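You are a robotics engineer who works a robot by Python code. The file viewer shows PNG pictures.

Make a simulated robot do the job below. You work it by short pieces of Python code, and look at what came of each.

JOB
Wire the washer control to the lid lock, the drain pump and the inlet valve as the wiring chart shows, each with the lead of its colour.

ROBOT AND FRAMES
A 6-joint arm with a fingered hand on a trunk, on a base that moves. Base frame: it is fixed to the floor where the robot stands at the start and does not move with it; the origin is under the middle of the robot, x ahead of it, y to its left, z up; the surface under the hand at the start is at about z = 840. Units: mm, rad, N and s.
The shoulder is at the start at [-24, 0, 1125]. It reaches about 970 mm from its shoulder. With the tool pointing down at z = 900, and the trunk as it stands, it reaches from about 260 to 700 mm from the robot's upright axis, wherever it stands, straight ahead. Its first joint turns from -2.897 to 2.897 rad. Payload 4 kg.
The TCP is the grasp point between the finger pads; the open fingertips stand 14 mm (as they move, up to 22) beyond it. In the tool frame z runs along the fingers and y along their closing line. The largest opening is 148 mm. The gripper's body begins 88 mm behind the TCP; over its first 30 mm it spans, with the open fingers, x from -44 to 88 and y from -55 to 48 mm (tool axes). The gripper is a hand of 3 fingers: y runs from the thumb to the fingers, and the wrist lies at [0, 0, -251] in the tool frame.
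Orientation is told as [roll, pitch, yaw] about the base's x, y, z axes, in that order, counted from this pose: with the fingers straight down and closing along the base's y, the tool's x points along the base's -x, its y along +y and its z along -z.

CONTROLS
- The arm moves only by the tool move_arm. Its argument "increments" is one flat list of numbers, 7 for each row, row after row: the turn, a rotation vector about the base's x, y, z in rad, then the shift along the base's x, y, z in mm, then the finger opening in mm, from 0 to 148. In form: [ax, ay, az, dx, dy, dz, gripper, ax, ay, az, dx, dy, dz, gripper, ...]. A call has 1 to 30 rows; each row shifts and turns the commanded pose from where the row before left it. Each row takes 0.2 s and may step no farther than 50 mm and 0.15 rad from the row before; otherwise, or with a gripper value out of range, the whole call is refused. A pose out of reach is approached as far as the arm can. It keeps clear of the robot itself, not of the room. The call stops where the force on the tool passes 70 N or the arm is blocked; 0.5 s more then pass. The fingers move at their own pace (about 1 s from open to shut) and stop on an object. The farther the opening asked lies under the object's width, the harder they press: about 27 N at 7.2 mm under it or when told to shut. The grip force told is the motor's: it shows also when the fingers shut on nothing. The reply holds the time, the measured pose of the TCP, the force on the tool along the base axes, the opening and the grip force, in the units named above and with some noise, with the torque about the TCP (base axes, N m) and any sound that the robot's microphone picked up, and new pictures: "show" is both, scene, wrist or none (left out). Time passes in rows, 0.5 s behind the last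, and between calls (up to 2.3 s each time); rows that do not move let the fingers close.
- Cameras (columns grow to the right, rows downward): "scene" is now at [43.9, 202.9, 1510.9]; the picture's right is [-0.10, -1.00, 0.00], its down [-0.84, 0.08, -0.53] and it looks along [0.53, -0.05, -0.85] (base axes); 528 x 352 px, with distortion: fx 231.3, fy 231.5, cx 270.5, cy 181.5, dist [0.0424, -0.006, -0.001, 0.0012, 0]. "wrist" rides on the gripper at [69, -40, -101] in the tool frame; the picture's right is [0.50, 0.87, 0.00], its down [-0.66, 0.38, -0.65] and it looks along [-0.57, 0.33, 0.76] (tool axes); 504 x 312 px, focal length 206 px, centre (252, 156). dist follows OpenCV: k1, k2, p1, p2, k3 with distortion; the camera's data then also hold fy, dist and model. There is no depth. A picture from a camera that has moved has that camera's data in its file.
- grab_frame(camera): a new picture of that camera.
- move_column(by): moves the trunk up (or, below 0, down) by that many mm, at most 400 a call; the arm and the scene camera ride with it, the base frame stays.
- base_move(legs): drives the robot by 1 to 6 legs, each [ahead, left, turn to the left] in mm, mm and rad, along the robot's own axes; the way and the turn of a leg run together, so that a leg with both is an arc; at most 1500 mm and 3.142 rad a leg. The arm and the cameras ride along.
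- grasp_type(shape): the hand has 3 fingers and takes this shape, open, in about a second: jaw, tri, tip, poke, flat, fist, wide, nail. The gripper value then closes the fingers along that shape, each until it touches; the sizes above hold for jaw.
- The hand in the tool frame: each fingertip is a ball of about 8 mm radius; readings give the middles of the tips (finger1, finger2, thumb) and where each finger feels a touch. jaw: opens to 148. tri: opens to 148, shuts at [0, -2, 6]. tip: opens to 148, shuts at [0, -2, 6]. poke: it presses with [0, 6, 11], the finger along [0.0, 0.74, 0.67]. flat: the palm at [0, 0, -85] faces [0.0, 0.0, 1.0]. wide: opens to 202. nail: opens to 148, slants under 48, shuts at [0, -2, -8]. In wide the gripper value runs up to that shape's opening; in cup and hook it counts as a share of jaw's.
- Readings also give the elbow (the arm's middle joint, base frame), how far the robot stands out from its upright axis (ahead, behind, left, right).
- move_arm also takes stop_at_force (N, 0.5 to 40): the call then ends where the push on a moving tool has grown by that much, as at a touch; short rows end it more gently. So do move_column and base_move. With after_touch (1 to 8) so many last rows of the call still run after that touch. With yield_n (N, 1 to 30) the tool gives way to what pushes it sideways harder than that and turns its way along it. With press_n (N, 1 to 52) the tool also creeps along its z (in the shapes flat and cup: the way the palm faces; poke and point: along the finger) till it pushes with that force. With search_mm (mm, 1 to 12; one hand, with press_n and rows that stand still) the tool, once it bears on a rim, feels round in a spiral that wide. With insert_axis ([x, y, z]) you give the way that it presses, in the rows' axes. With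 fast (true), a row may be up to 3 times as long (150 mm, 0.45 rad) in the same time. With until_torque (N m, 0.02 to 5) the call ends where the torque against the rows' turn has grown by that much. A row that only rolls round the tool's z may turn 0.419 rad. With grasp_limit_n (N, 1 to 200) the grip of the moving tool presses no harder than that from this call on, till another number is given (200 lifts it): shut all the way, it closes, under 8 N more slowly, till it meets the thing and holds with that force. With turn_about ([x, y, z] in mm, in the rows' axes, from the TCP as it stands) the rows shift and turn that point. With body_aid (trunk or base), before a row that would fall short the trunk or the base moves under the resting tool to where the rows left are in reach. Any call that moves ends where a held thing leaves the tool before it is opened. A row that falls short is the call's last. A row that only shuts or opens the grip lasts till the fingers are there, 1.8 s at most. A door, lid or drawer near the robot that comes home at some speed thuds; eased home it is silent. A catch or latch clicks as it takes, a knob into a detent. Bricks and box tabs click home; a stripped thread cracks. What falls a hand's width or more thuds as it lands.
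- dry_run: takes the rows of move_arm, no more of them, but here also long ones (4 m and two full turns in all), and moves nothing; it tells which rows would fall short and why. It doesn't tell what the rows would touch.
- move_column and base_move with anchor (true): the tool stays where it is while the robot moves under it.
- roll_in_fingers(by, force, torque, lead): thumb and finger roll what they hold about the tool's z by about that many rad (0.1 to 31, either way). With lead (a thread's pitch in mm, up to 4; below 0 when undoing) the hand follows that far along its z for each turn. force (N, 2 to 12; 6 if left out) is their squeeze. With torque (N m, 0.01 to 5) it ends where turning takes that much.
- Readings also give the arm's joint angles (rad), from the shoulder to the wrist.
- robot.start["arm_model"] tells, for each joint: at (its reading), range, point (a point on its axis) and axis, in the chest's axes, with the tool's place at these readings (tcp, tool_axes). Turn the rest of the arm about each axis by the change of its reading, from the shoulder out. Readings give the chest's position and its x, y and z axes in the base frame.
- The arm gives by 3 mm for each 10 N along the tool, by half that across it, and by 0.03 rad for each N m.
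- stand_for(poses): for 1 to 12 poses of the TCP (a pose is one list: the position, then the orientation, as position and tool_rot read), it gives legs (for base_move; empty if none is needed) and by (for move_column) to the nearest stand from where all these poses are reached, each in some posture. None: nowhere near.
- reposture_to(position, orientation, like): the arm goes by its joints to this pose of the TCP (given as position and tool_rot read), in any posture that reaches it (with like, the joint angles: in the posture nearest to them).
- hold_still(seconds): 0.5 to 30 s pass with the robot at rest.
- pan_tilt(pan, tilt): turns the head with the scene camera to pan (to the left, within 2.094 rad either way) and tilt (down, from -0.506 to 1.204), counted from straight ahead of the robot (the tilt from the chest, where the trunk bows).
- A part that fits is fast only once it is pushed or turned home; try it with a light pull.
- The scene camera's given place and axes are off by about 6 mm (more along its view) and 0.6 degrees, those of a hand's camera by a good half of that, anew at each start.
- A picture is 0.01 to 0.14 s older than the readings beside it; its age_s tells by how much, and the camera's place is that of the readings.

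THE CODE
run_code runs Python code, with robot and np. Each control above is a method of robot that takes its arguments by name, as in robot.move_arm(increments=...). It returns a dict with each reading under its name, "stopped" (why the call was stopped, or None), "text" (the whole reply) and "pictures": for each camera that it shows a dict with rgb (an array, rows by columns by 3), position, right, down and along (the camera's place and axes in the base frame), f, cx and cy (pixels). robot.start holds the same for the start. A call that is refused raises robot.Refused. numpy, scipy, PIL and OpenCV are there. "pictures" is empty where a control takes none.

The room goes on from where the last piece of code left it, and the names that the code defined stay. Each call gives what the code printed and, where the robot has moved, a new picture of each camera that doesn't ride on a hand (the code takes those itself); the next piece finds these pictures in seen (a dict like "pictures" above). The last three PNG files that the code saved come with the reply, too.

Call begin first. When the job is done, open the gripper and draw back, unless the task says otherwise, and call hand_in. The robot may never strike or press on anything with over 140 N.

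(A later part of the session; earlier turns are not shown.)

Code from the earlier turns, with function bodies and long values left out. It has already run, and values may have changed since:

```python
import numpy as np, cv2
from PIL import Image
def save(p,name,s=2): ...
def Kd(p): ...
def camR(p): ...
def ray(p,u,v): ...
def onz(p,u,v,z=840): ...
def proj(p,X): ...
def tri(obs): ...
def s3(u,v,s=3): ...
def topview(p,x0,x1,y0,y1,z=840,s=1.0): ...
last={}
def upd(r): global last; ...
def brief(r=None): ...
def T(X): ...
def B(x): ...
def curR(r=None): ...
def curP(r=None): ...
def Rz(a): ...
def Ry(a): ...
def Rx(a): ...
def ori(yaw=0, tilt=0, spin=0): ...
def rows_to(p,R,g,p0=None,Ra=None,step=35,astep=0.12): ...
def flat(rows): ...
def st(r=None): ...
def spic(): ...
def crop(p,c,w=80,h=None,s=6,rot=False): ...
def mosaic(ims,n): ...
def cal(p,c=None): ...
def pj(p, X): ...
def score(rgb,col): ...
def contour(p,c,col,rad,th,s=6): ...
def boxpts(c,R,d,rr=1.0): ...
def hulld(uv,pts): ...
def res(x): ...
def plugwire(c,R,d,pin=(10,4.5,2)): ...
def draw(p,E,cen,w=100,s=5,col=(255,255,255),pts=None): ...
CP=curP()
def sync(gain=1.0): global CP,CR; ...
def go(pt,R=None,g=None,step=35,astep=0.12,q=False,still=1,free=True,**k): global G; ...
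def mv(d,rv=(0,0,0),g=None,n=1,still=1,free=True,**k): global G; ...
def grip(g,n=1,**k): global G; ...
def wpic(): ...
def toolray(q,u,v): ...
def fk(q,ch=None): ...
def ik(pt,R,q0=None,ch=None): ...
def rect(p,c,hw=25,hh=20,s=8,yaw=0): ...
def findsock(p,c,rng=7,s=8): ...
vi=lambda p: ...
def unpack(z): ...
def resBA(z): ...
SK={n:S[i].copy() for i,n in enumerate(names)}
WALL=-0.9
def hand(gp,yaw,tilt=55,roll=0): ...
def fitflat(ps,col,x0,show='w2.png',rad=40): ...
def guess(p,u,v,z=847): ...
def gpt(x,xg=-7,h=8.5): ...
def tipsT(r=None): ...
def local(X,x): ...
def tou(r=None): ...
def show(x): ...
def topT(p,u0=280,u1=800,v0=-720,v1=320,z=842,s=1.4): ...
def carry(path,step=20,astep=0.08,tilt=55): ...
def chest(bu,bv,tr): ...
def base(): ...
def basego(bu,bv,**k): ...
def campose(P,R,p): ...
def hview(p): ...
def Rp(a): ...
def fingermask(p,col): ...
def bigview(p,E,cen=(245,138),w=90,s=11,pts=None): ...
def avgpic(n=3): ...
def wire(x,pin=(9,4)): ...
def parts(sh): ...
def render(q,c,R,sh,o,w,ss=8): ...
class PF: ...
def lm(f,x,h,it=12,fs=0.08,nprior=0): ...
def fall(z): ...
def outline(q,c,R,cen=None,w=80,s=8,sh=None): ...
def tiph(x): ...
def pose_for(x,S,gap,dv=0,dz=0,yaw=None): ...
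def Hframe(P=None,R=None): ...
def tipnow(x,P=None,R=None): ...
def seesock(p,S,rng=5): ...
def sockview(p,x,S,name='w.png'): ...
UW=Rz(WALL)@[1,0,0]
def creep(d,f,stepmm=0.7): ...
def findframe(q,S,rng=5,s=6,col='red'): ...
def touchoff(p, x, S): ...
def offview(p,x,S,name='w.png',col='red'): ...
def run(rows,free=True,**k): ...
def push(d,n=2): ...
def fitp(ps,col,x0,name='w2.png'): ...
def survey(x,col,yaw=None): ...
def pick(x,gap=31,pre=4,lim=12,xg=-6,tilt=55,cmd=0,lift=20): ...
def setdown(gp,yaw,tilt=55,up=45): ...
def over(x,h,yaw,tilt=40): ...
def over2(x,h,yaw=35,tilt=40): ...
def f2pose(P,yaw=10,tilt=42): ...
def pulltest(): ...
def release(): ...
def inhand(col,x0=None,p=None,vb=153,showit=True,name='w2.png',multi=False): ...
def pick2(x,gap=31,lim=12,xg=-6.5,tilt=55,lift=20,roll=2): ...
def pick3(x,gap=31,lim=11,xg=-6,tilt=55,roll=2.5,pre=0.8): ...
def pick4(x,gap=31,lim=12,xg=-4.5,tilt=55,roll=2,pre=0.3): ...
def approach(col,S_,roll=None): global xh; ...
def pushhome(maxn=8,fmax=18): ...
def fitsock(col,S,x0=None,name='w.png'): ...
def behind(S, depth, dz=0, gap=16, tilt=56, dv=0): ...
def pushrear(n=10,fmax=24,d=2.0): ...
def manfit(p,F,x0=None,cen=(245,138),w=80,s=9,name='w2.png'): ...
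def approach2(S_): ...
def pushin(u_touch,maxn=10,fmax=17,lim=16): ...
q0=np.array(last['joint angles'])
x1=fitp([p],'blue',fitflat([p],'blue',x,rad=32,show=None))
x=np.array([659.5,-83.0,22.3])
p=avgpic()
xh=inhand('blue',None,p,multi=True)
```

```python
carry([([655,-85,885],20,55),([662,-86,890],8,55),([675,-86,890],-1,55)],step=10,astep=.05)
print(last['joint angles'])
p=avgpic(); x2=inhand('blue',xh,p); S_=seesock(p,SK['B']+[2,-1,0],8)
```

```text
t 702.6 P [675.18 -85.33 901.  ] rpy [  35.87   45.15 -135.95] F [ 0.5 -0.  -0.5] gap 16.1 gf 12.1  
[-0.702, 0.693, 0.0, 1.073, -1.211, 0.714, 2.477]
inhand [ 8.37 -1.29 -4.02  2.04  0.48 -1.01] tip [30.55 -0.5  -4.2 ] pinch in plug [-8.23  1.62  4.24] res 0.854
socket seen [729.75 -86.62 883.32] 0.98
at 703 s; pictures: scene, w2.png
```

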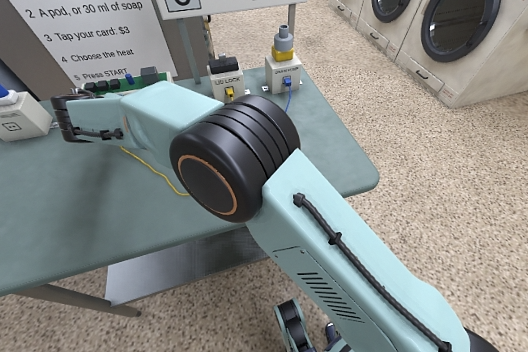

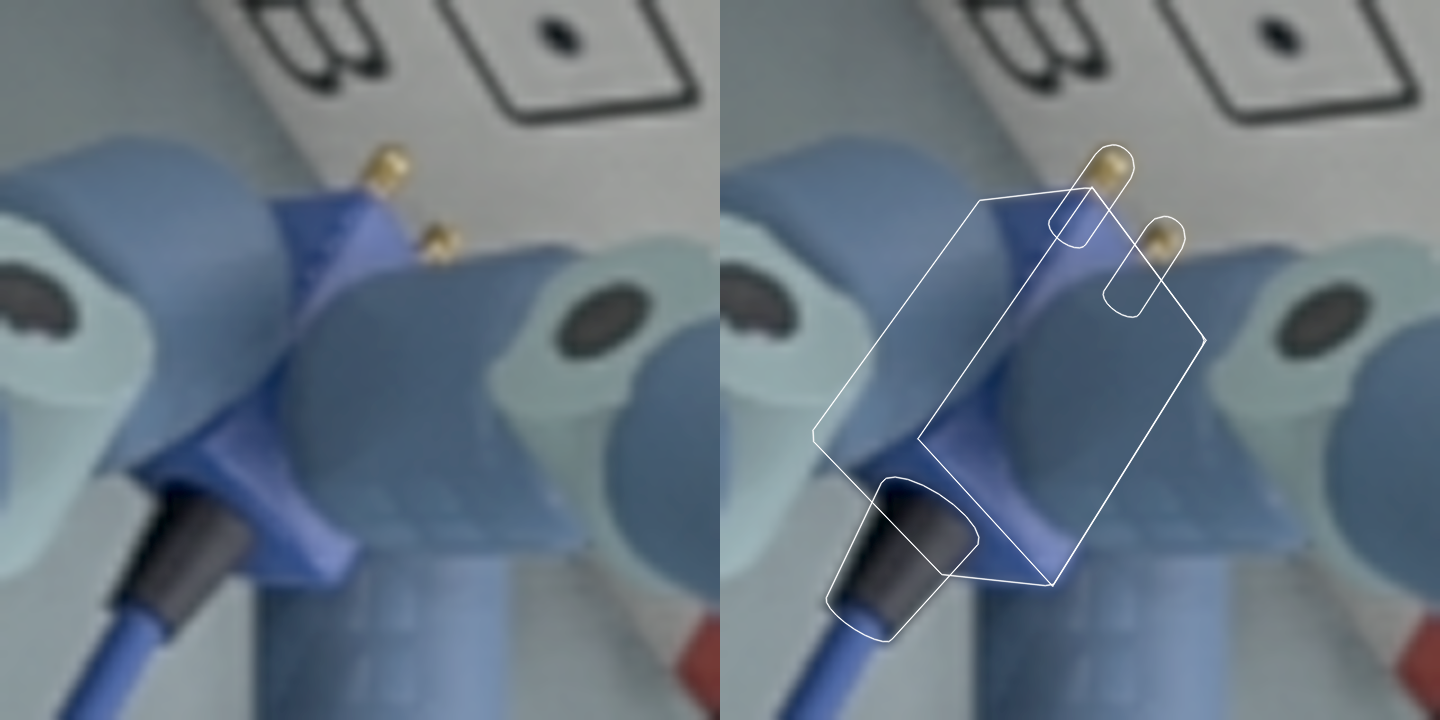

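```python
xm=manfit(p,dict(pl=(391,165),pr=(442,238),flt=(366,192),rrt=(334,581),rlt=(205,440),rel=(138,617)))
xh=(xm+x2)/2
go(*pose_for(xh,S_,12,dz=-5),step=6,astep=.03,q=True,still=2); p=avgpic(); S_=seesock(p,S_,4)
go(*pose_for(xh,S_,4,dz=-5),step=3,astep=.02,q=True,still=2); p=avgpic(); S_=seesock(p,S_,4)
creep(8,0.8,0.5)
p=avgpic(); off=offview(p,xh,S_); print(last['joint angles'], T(CP),T(p['tcp']))
```

```text
manual [ 8.15 -1.05 -3.79  1.67  1.39 -1.4 ] tip [30.33 -0.41 -4.32] res 0.64 sd [0.43 0.44 0.66 0.6  0.79 1.37]
socket seen [729.75 -86.37 882.82] 0.98
socket seen [729.75 -86.   883.32] 0.96
STOPPED stopped in row 9: the force on the tool changed by as much as was asked; the commanded pose now lies on the row's line, as far along as the tool got
tip [731.21 -87.67 878.36] meas [731.21 -87.67 878.36] F [-0.23 -0.07 -0.23] gf 11.9 gap 16.5 []
socket [729.75 -86.16 885.15] tip on face [729.75 -86.43 880.24] move by [0.   0.26 4.91]
[-0.682, 0.775, 0.0, 0.942, -1.18, 0.728, 2.452] [701.42 -85.75 892.9 ] [701.42 -85.75 892.9 ]
at 708 s; pictures: scene, w2.png, w.png
```

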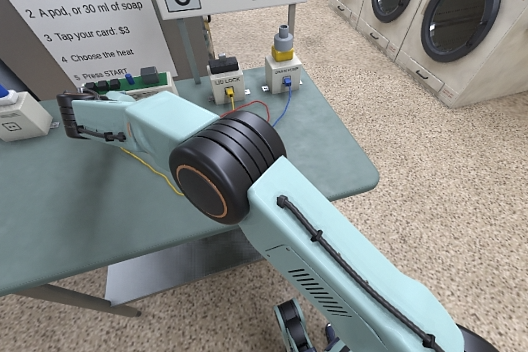

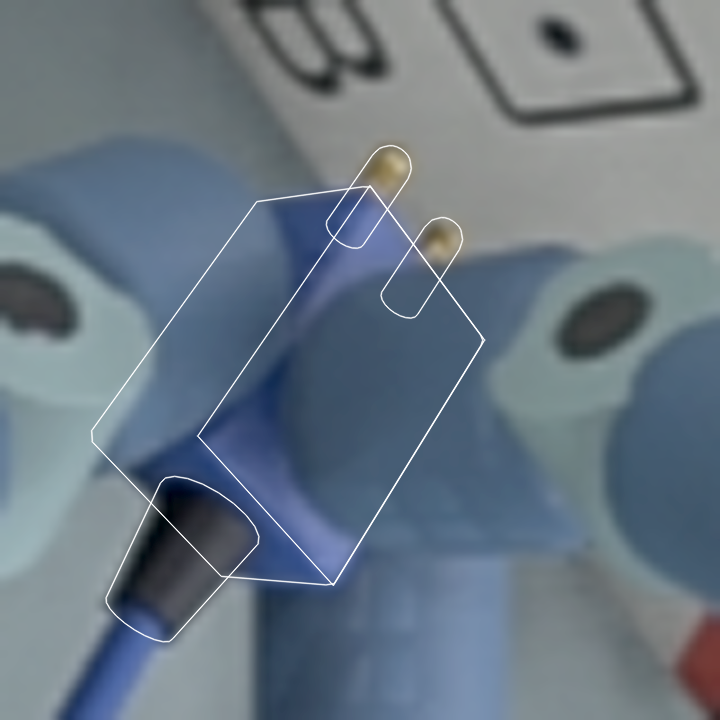

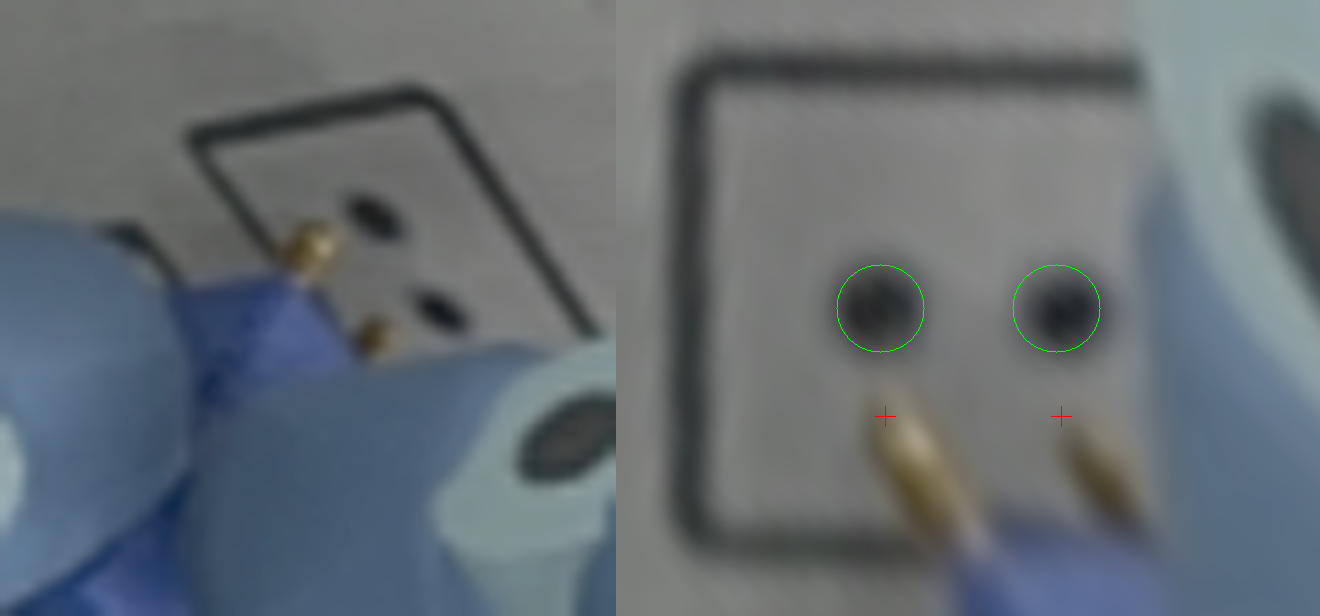

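```python
F=push(0.5,1)
p=avgpic(); off=offview(p,xh,S_)
q=hview(p); Image.fromarray(np.hstack([bigview(q,[],(258,116),36,20),outline(q,xh[:3],Rp(xh[3:]),(258,116),36,20)])).save('w2.png')
```

```text
d 0.5 meas [731.21 -87.67 878.36] F [-0.31 -0.14 -0.34] gf 12.2
socket [729.75 -85.83 885.65] tip on face [729.75 -86.01 880.87] move by [0.   0.18 4.77]
at 709 s; pictures: scene, w.png, w2.png
```

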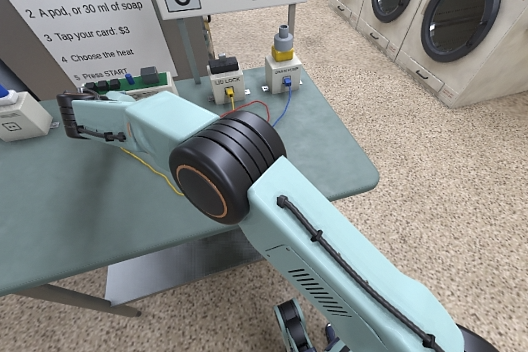

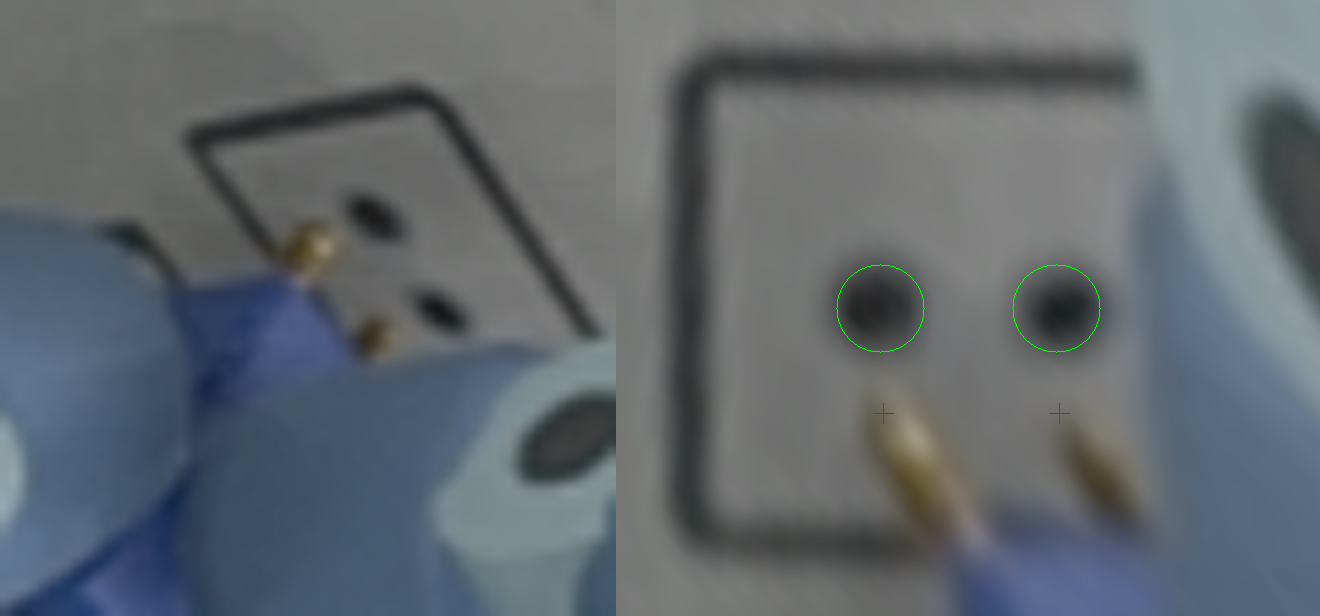

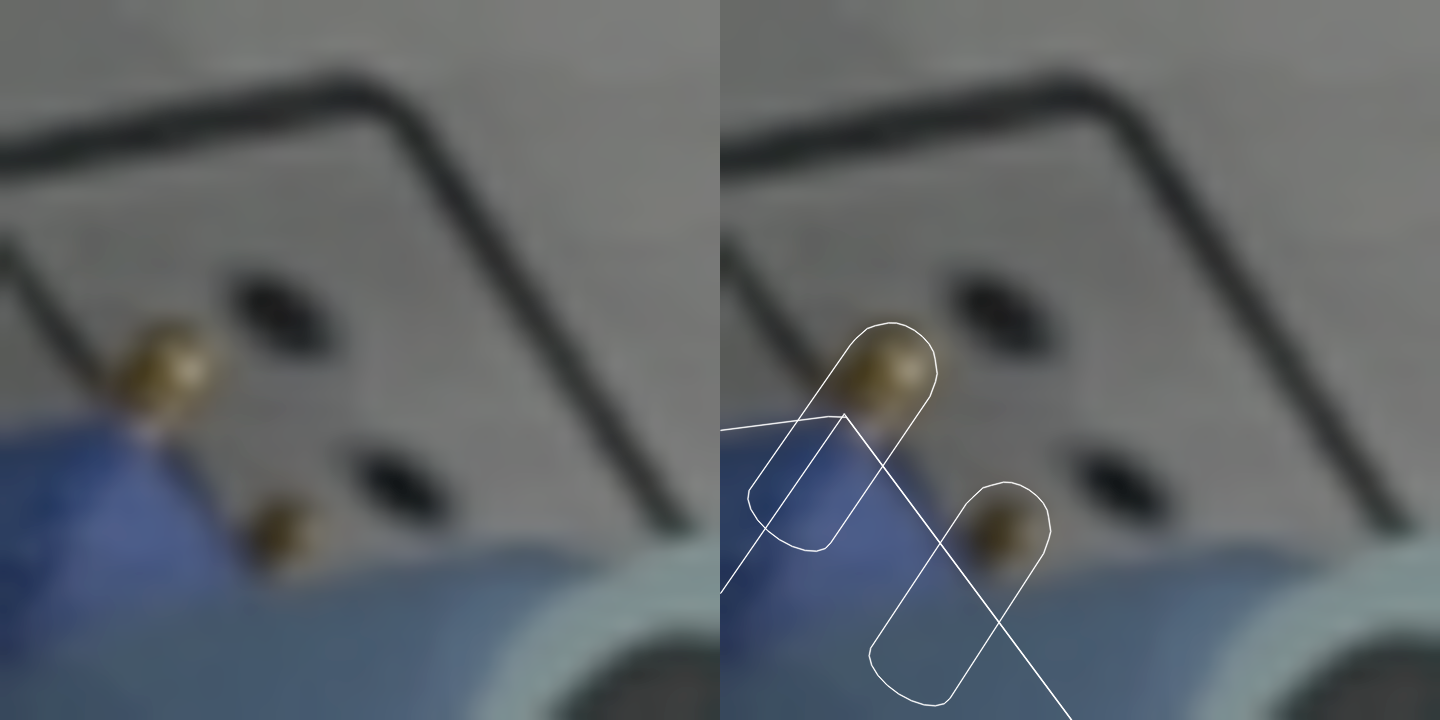

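```python
for i in range(4):
    F=push(0.6,1); p=avgpic(); off=offview(p,xh,S_)
    if F[0]<-1.0: break
print(T(CP))
```

```text
d 0.6 meas [731.21 -87.67 878.36] F [-0.54  0.35 -0.33] gf 11.9
socket [729.75 -85.33 886.32] tip on face [729.75 -85.51 881.64] move by [0.   0.18 4.67]
d 0.6 meas [731.48 -87.85 878.55] F [-2.13 -0.16  0.19] gf 12.4
socket [729.75 -85.   886.48] tip on face [729.75 -85.01 882.41] move by [0.   0.02 4.07]
[703.12 -85.78 892.9 ]
at 711 s; pictures: scene, w.png
```

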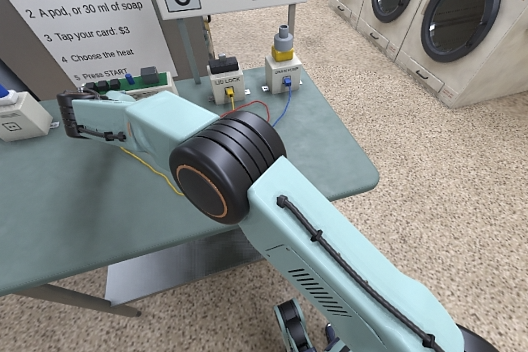

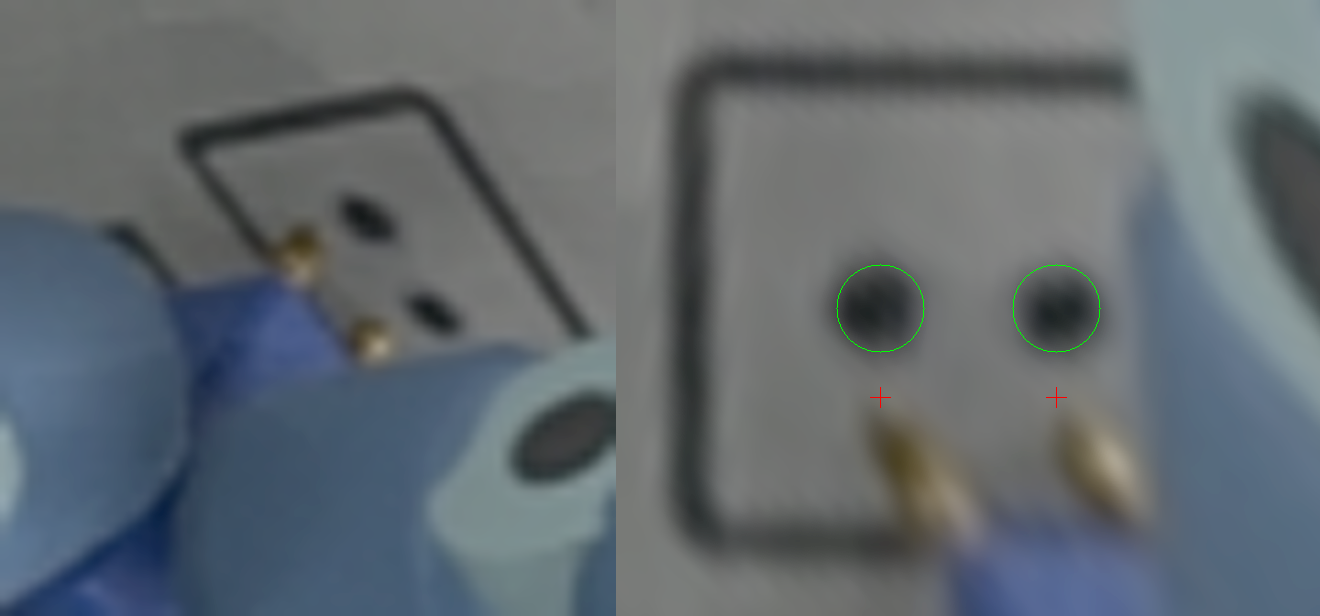

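```python
mv(-3.6*UW,n=2,still=1,free=False); mv([0,0.1,4.8],n=3,still=2,free=False)
p=avgpic(); off=offview(p,xh,S_,name='w2.png'); print(T(CP),T(p['tcp']))
for i in range(4):
    F=push(1.1,2); p=avgpic(); off=offview(p,xh,S_)
    if F[0]<-1.0: break
print(T(CP))
```

```text
socket [729.75 -86.   886.15] tip on face [729.75 -87.9  882.61] move by [0.   1.91 3.54]
[699.52 -85.62 897.7 ] [698.78 -85.25 897.3 ]
d 1.1 meas [729.02 -88.42 882.49] F [-0.11 -0.06 -0.19] gf 12.7
socket [729.75 -85.66 886.32] tip on face [729.75 -86.99 884.01] move by [0.   1.33 2.3 ]
d 1.1 meas [730.61 -85.8  883.09] F [-0.03  0.05  0.04] gf 11.6
socket [729.75 -86.16 886.65] tip on face [729.75 -86.08 885.42] move by [ 0.   -0.09  1.23]
d 1.1 meas [732.17 -87.37 884.09] F [-1.4   0.45  0.29] gf 11.8
socket [729.75 -85.83 886.15] tip on face [729.75 -85.16 886.83] move by [ 0.   -0.67 -0.68]
[702.82 -85.68 897.7 ]
at 716 s; pictures: scene, w2.png, w.png
```

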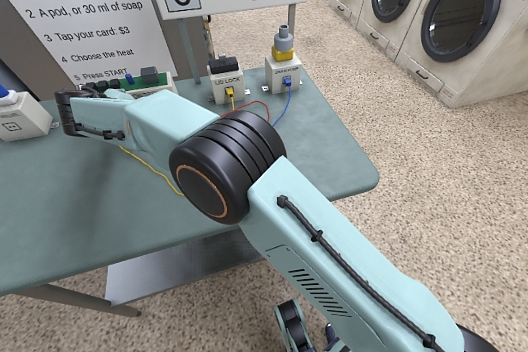

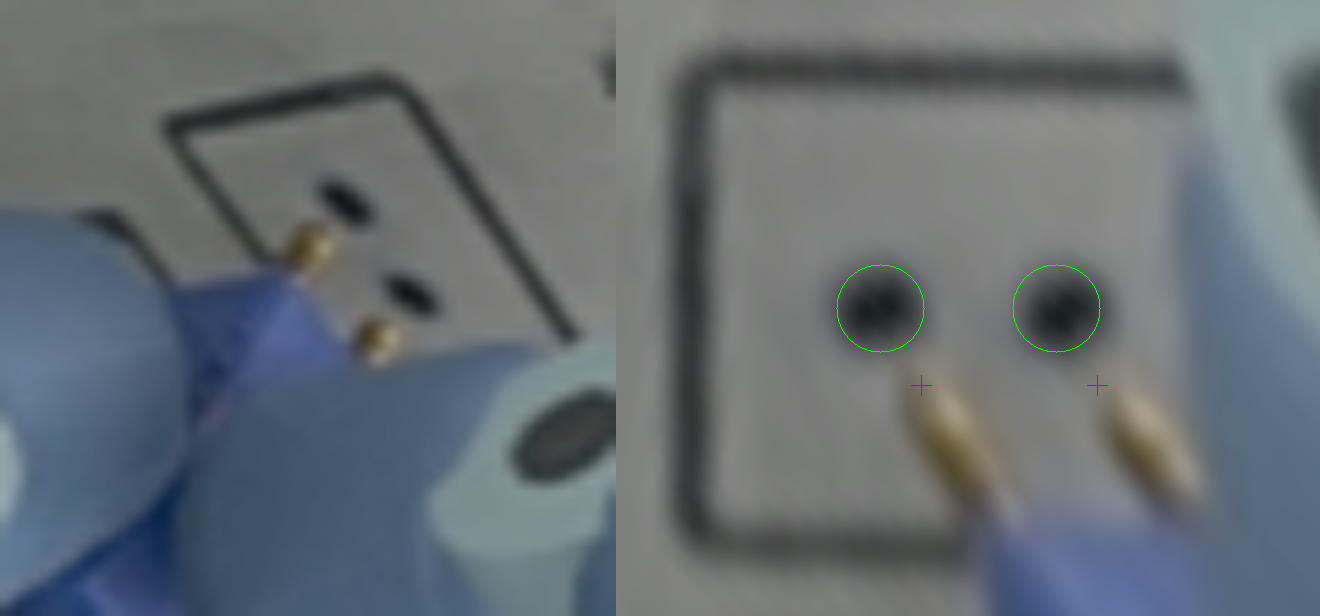

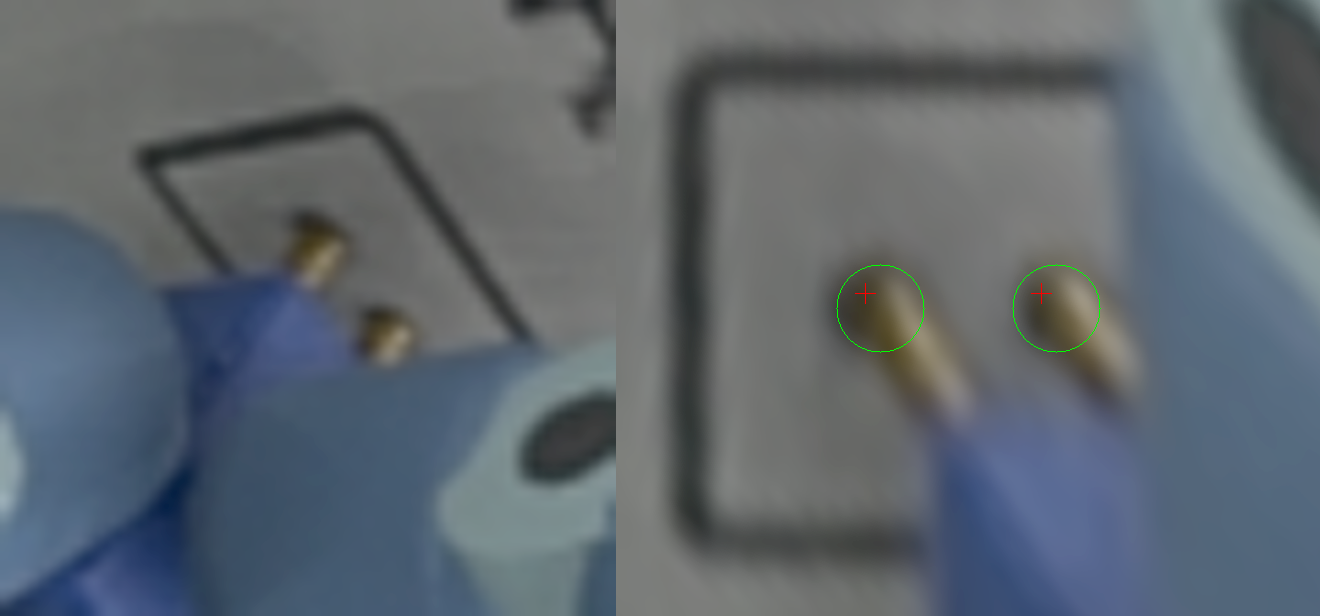

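```python
ims=[]
mv([0,0.2,-0.3],still=0,free=False)
for i in range(2):
    F=push(1.2,2); p=avgpic(); off=offview(p,xh,S_); ims.append(np.array(Image.open('w.png')))
Image.fromarray(np.vstack(ims)).save('w.png'); print(T(CP),last['fingertips'])
```

```text
d 1.2 meas [732.26 -86.99 883.39] F [-2.05 -0.12  1.06] gf 12.3
socket [729.75 -85.66 886.65] tip on face [729.75 -83.97 888.06] move by [ 0.   -1.7  -1.41]
d 1.2 meas [732.77 -85.65 883.15] F [-3.38 -0.36  0.42] gf 11.8
socket [729.75 -85.66 886.98] tip on face [729.75 -82.97 889.6 ] move by [ 0.   -2.69 -2.61]
[705.22 -85.51 897.4 ] [[2.2, 1.2, -1.5], [-15.2, 8.1, 5.3], [-0.2, -15.9, 5.5]]
at 719 s; pictures: scene, w.png
```

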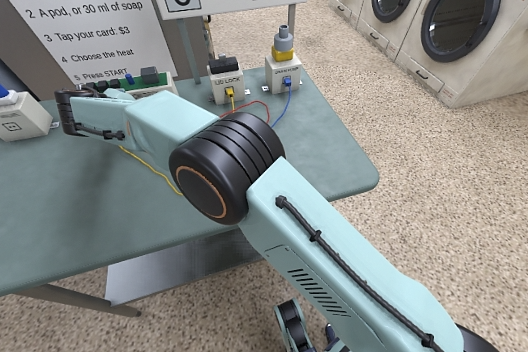

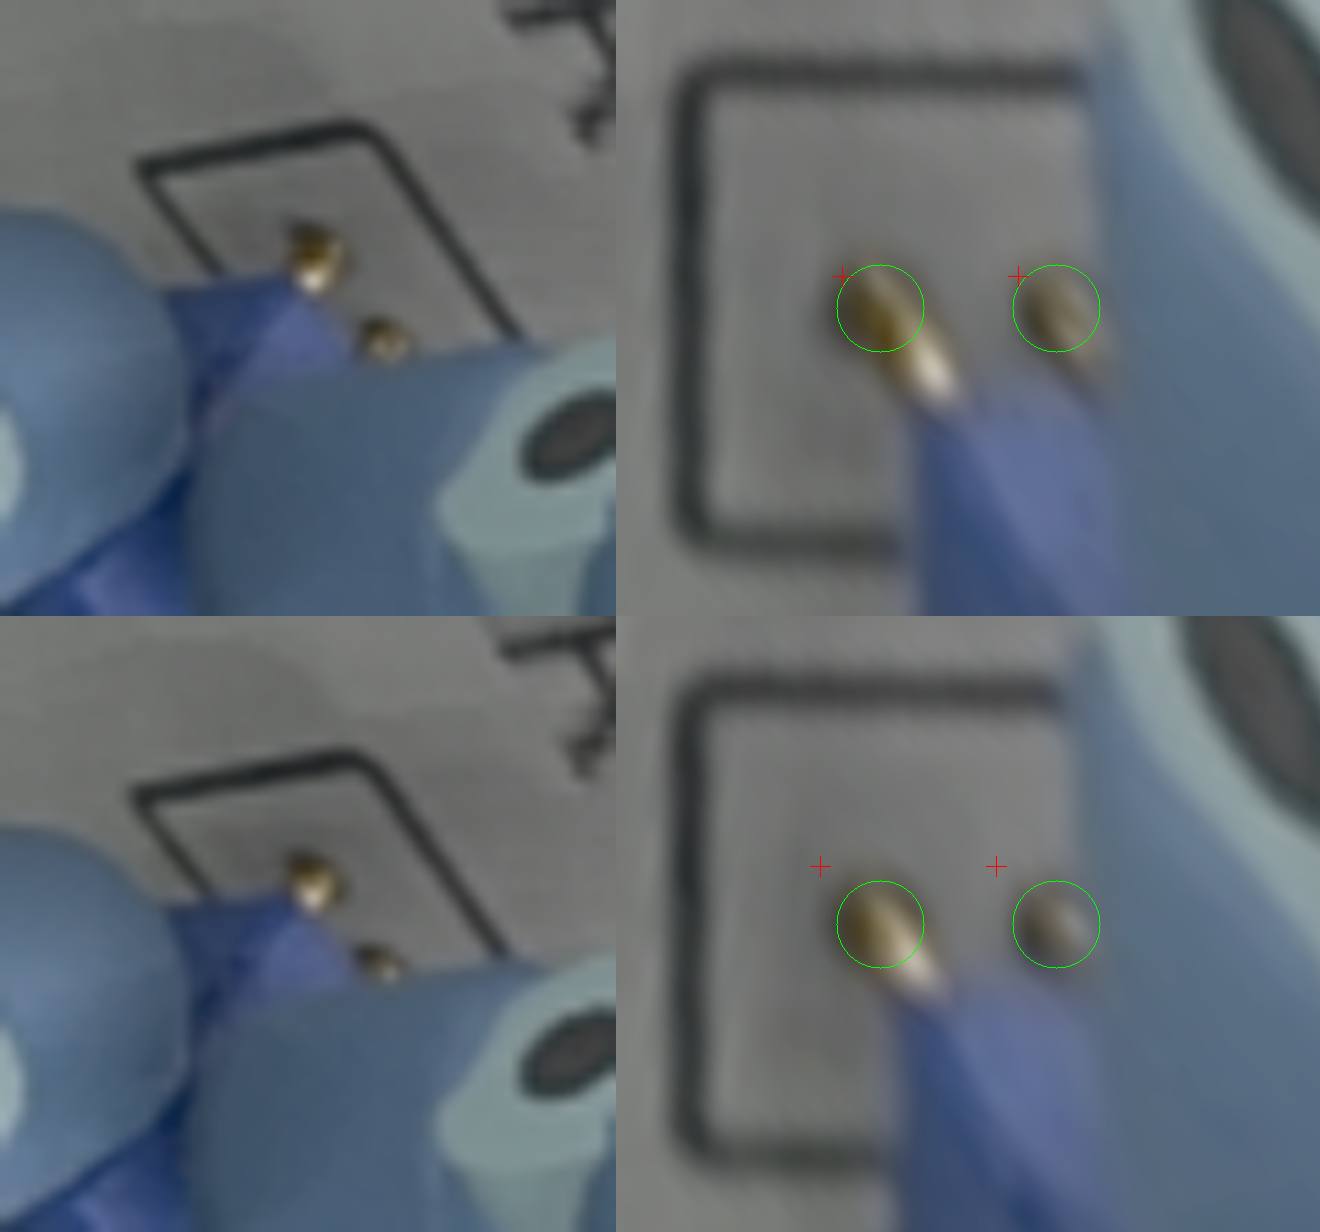

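```python
ims=[]
for i in range(8):
    F=push(1.7,2); hd='heard' in last; p=wpic(); ims.append(bigview(hview(p),[],(245,138),80,5)); print(last['fingertips'])
    if hd or -F[0]>12: break
    c=np.array([0,F[1],F[2]]); c[np.abs(c)<1]=0
    if c.any(): mv(np.clip(c/4,-.6,.6),still=0,free=False)
while len(ims)%4: ims.append(ims[-1]*0)
Image.fromarray(np.vstack([np.hstack(ims[i:i+4]) for i in range(0,len(ims),4)])).save('w.png')
```

```text
d 1.7 meas [733.48 -86.78 883.62] F [-5.82  0.18  0.79] gf 11.7
[[0.9, 1.1, -0.9], [-15.2, 8.1, 5.3], [-0.2, -15.9, 5.5]]
d 1.7 meas [735.01 -86.71 882.11] F [-7.15 -0.08  0.63] gf 12.2
[[0.9, 1.1, -0.9], [-15.2, 8.1, 5.3], [-0.2, -15.9, 5.5]]
d 1.7 meas [735.85 -85.86 883.52] F [-8.4   0.43  0.63] gf 12.1
[[2.2, 1.3, -1.2], [-15.2, 8.1, 5.3], [0.0, -15.7, 5.3]]
d 1.7 meas [736.82 -86.38 884.18] F [-10.01  -0.79   0.69] gf 11.9
[[0.1, 0.3, -1.4], [-15.2, 8.1, 5.3], [-0.9, -15.7, 5.6]]
d 1.7 meas [738.08 -84.58 884.38] F [-10.83   0.05   0.46] gf 12.4
[[1.6, 0.4, -0.4], [-15.2, 8.1, 5.3], [-0.9, -15.7, 5.6]]
EXTRA {'heard': 'snap'}
d 1.7 meas [739.5  -86.03 883.3 ] F [-9.45  0.54  0.24] gf 12.0
[[2.0, 1.3, -0.8], [-15.2, 8.1, 5.3], [-0.6, -15.3, 4.6]]
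at 726 s; pictures: scene, w.png
```

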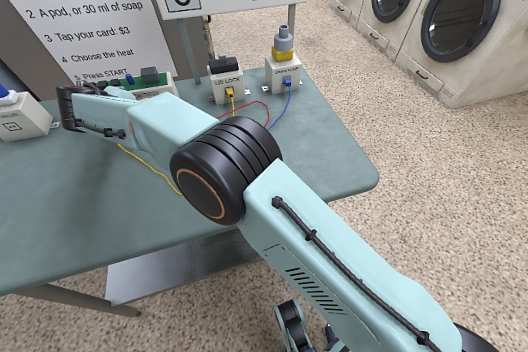

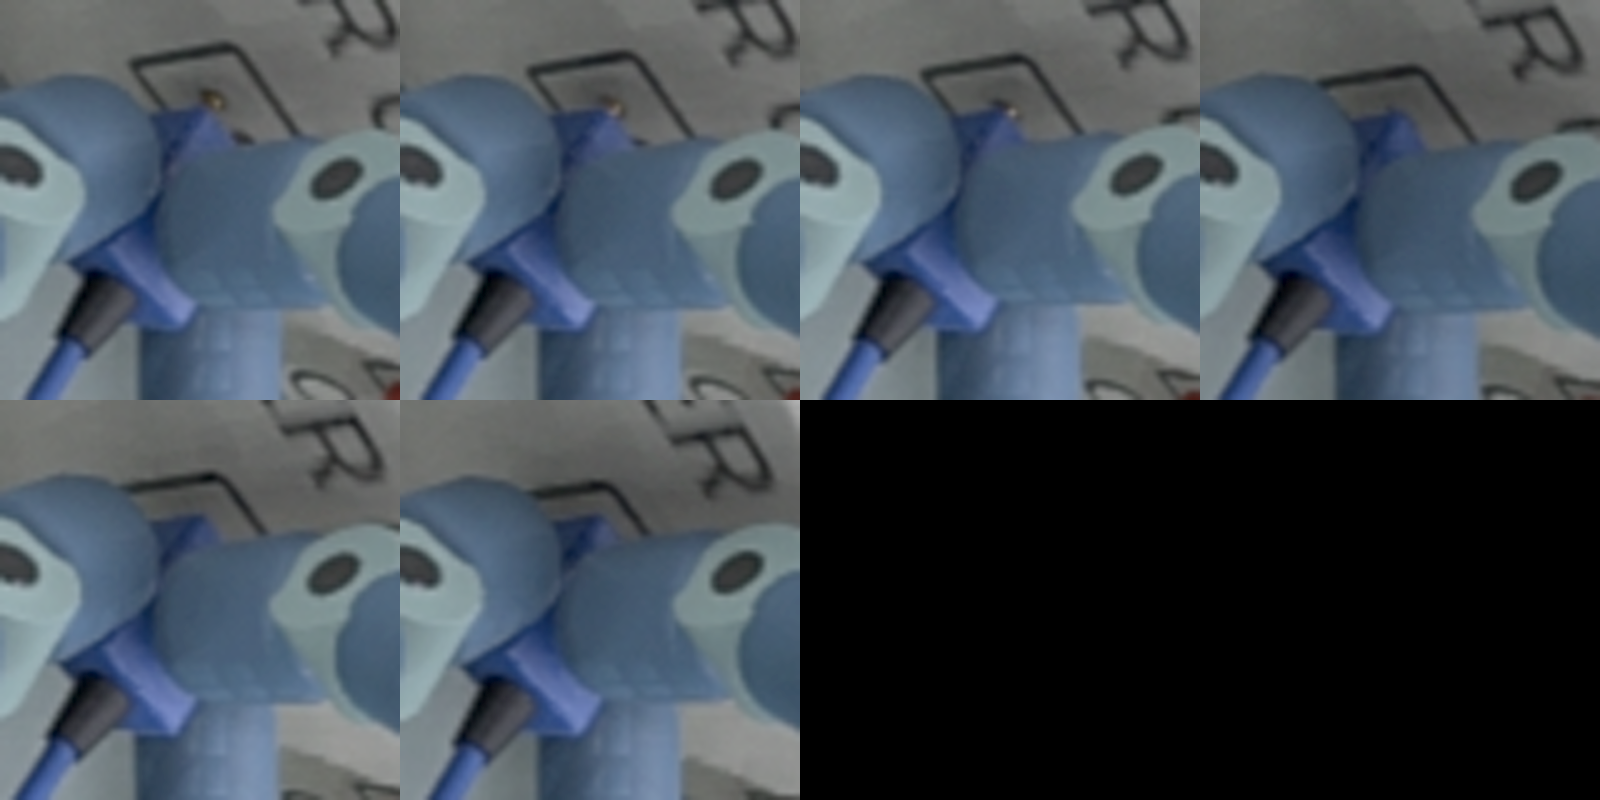

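```python
pa=pulltest()
grip(23,1,grasp_limit_n=6); st()
mv(-8*UW+[0,0,1],n=2,free=False,still=0); grip(33,1); sync(); st()
r_=fitsock('blue',S_,[9,0,0,0,0,0])
```

```text
d -4.0 meas [739.38 -84.35 883.24] F [-3.34  1.32 -0.28] gf 11.7
d -2.656319504536985 meas [739.09 -87.44 881.2 ] F [1.79 1.2  0.49] gf 12.2
d -0.7 meas [738.79 -87.84 881.4 ] F [3.4  0.86 0.35] gf 12.0
d 1.2 meas [739.07 -87.8  881.5 ] F [0.75 0.39 1.08] gf 12.1
t 731.8 P [708.94 -85.96 895.9 ] rpy [  35.35   46.52 -138.18] F [-0.26 -0.18  1.3 ] gap 20.8 gf 0.0  
t 733.5 P [699.19 -84.55 897.3 ] rpy [  35.35   46.52 -138.18] F [ 0.35 -1.02  0.8 ] gap 32.2 gf 0.0  
socket [729.75 -86.16 882.82] depth,yaw,pitch,roll [ 8.24  1.6  -3.93  1.02 -0.34  0.19] centre [715.83 -86.68 882.04]
at 734 s; pictures: scene, w.png
```

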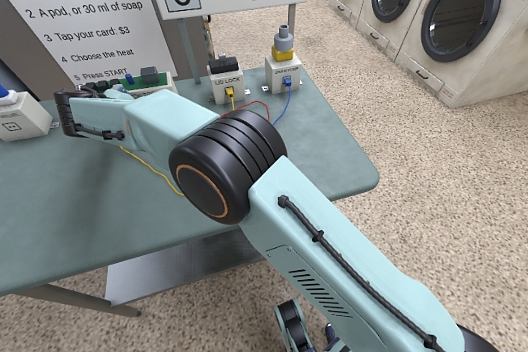

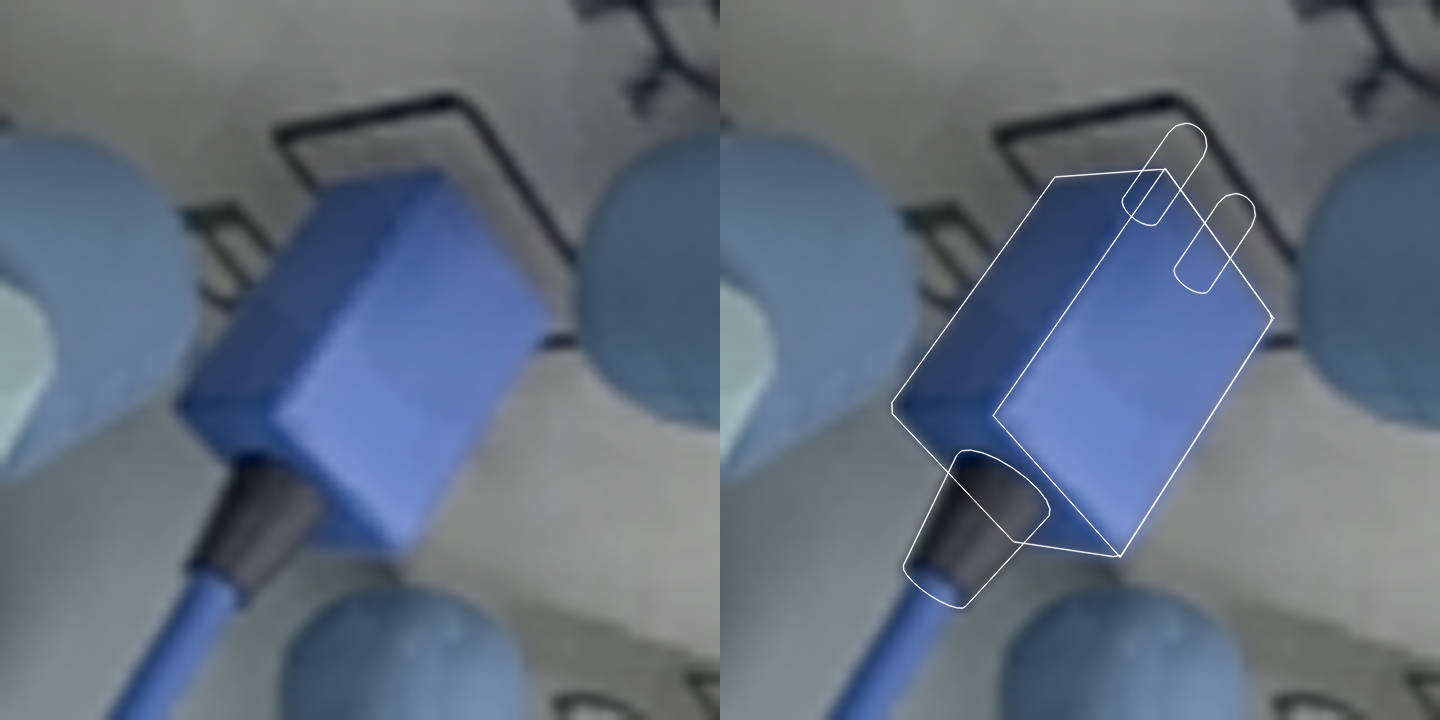

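```python
mv(-12*UW,n=3,free=False,still=0)
Sx=np.array([729.75,-86.3,883.5])
behind(Sx+[0,0,0],8.5,dz=0,gap=12,tilt=58,dv=-0.5)
pa=wpic()
grip(9,2,grasp_limit_n=25); print(tipsT(),last['gripper_force'],last['finger_gap'],tou())
ok=pushrear(12,11,1.6)
pb=wpic()
Image.fromarray(np.hstack([crop(p,(245,140),110,s=5) for p in (pa,pb)])).save('w.png')
```

```text
tips [[700.82 -86.36 900.26]
 [691.46 -95.75 885.28]
 [692.27 -73.55 883.8 ]] target [690.16 -86.18 883.5 ] None
[[698.1  -86.44 898.5 ]
 [691.96 -93.92 886.18]
 [691.55 -76.22 885.65]] 2.6 9.8 [array([700.82, -86.47, 892.3 ]), array([701.51, -94.21, 884.28]), None]
tips [692.1 -85.4 885.9] w 18.5 F [-3.95 -1.48  0.31] gf 2.7 [[700.7, -86.1, 891.9], [701.4, -94.3, 883.5], None]
STOPPED stopped in row 5: the held thing left the tool; the commanded pose is now the measured one
tips [694.4 -87.2 884.5] w 22.5 F [-3.15 -1.12 -0.1 ] gf 0.1 [None, None, None]
tips [693.5 -87.4 885.1] w 22.4 F [-1.64  0.25 -0.01] gf 0.0 [None, [699.7, -95.2, 885.1], [700.0, -77.1, 885.0]]
tips [695.3 -86.9 884.9] w 21.9 F [-2.68 -0.   -0.21] gf 0.1 [None, [701.7, -95.0, 883.9], [701.5, -77.8, 884.9]]
tips [695.7 -86.  886.1] w 21.4 F [-6.04 -0.39 -0.6 ] gf 0.0 [None, [701.2, -93.7, 884.4], [702.2, -75.8, 885.7]]
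tips [696.1 -85.1 885.9] w 21.4 F [-8.59 -0.08 -0.39] gf 0.1 [None, [701.4, -92.5, 884.9], [703.0, -74.6, 884.8]]
tips [696.  -85.3 885.9] w 21.4 F [-10.57   0.59   0.03] gf 0.1 [None, [700.9, -92.7, 884.7], [702.7, -74.9, 883.5]]
tips [698.  -85.3 885.1] w 23.0 F [-12.61   0.06  -0.28] gf 0.0 [None, [701.4, -92.8, 882.6], [703.2, -73.6, 882.2]]
at 751 s; pictures: scene, w.png
```

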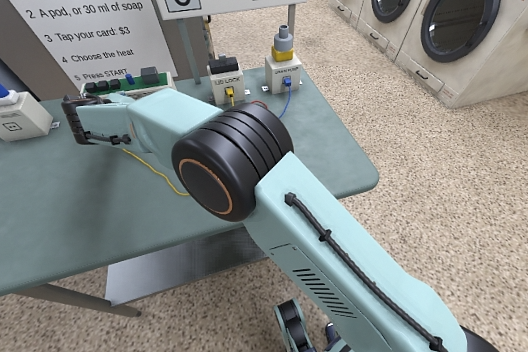

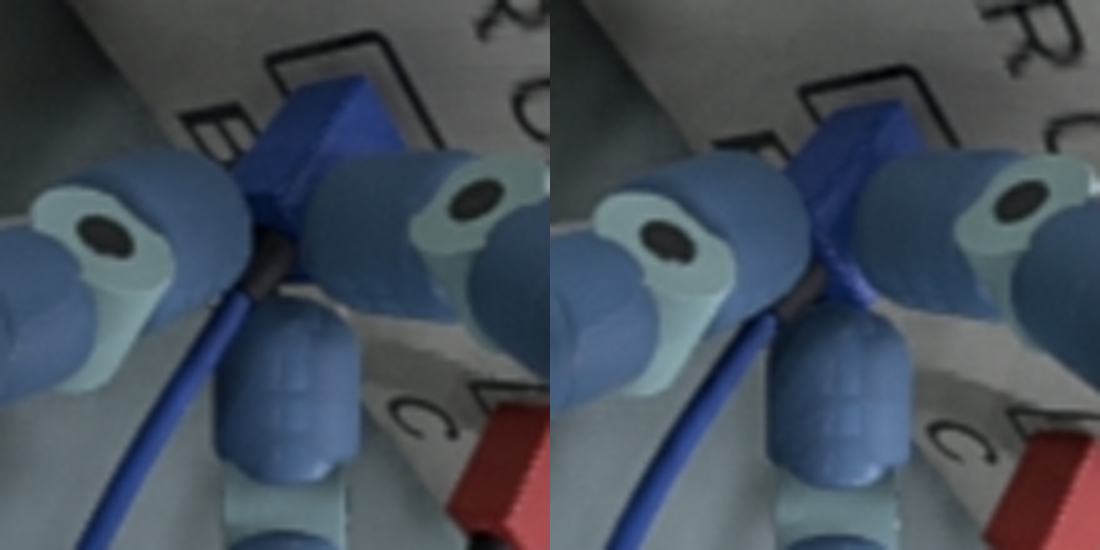

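```python
mv(-8*UW,n=3,free=False,still=0); grip(33,2,grasp_limit_n=6); st()
sync()
go(*hand(Sx+[-28.5,0,5],WALL,55),step=4,q=True,stop_at_force=2,still=2); st()
r_=fitsock('blue',S_,[9,0,0,0,0,0])
```

```text
t 753.0 P [693.37 -86.9  894.7 ] rpy [  38.56   47.15 -133.03] F [-0.36  0.52  0.  ] gap 33.8 gf 0.0  
t 754.2 P [701.25 -86.63 897.5 ] rpy [  35.35   45.32 -135.89] F [ 0.22 -0.04  0.7 ] gap 33.4 gf 0.0  
socket [729.75 -86.16 885.48] depth,yaw,pitch,roll [ 9.19 -2.09 -2.52  1.41 -0.3   0.01] centre [716.77 -85.79 884.92]
at 754 s; pictures: scene, w.png
```

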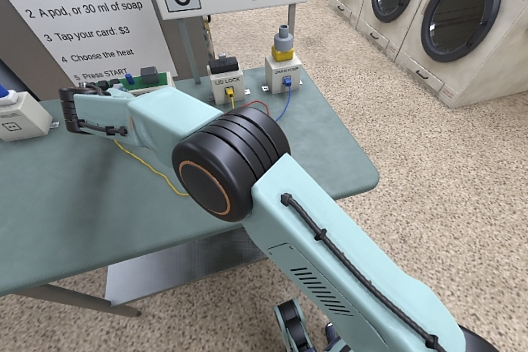

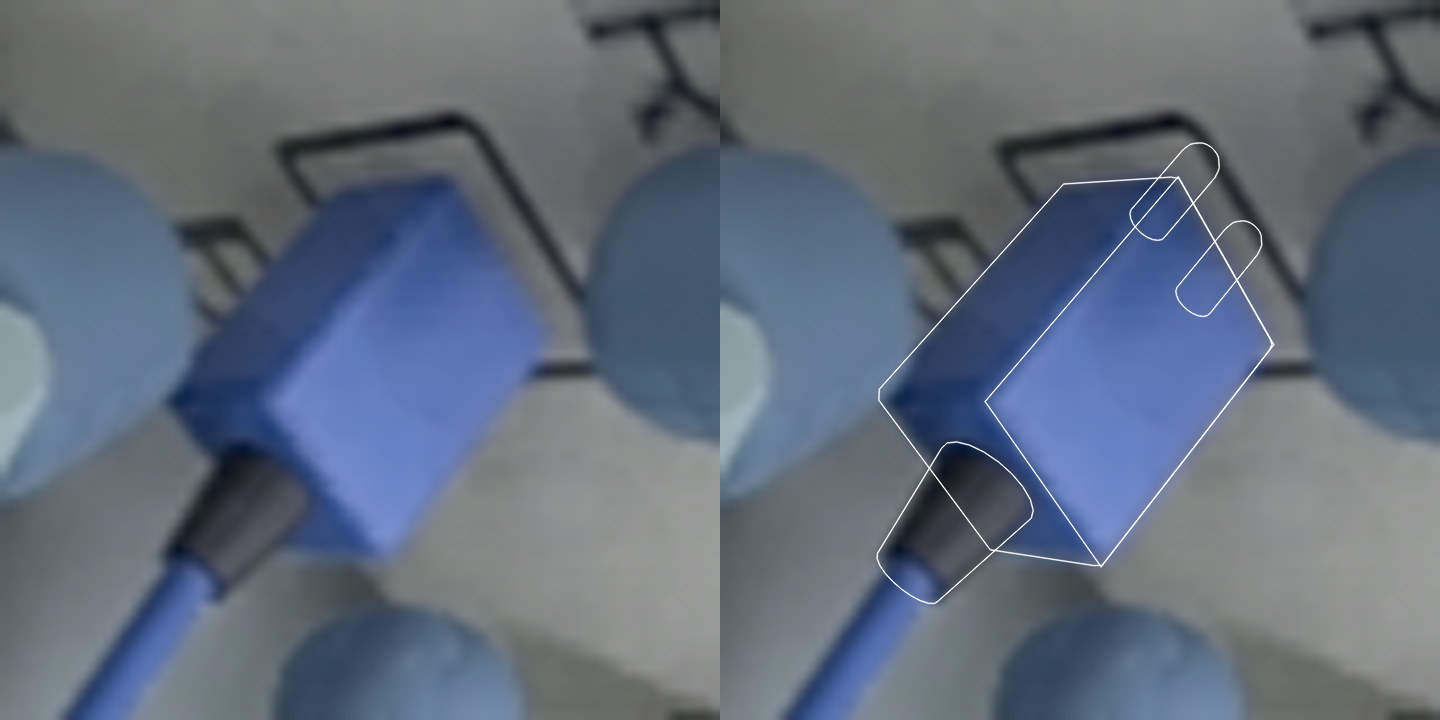

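```python
mv(-25*UW+[0,0,22],n=4,free=False); sync()
SC=SK['C']+[2,-1,0]
go(*hand(SC+[-55,0,32],WALL,55),step=15,q=True)
go(*hand(SC+[-40,0,14],WALL,55),step=6,q=True,stop_at_force=2)
go(*hand(SC+[-30,0,7],WALL,55),step=4,q=True,stop_at_force=2,still=2); st(); print(last['joint angles'])
r_=fitsock('red',SC,[9,0,0,0,0,0])
```

```text
t 759.9 P [ 699.67 -160.32  901.5 ] rpy [  35.75   44.92 -135.72] F [ 0.28 -0.46  0.3 ] gap 33.4 gf 0.1  
[-0.578, 0.6, 0.0, 1.216, -1.243, 0.583, 2.48]
socket [ 728.78 -160.13  883.92] depth,yaw,pitch,roll [ 9.72  1.89 -3.71  1.53 -0.2   0.09] centre [ 716.33 -160.55  883.2 ]
at 760 s; pictures: scene, w.png
```

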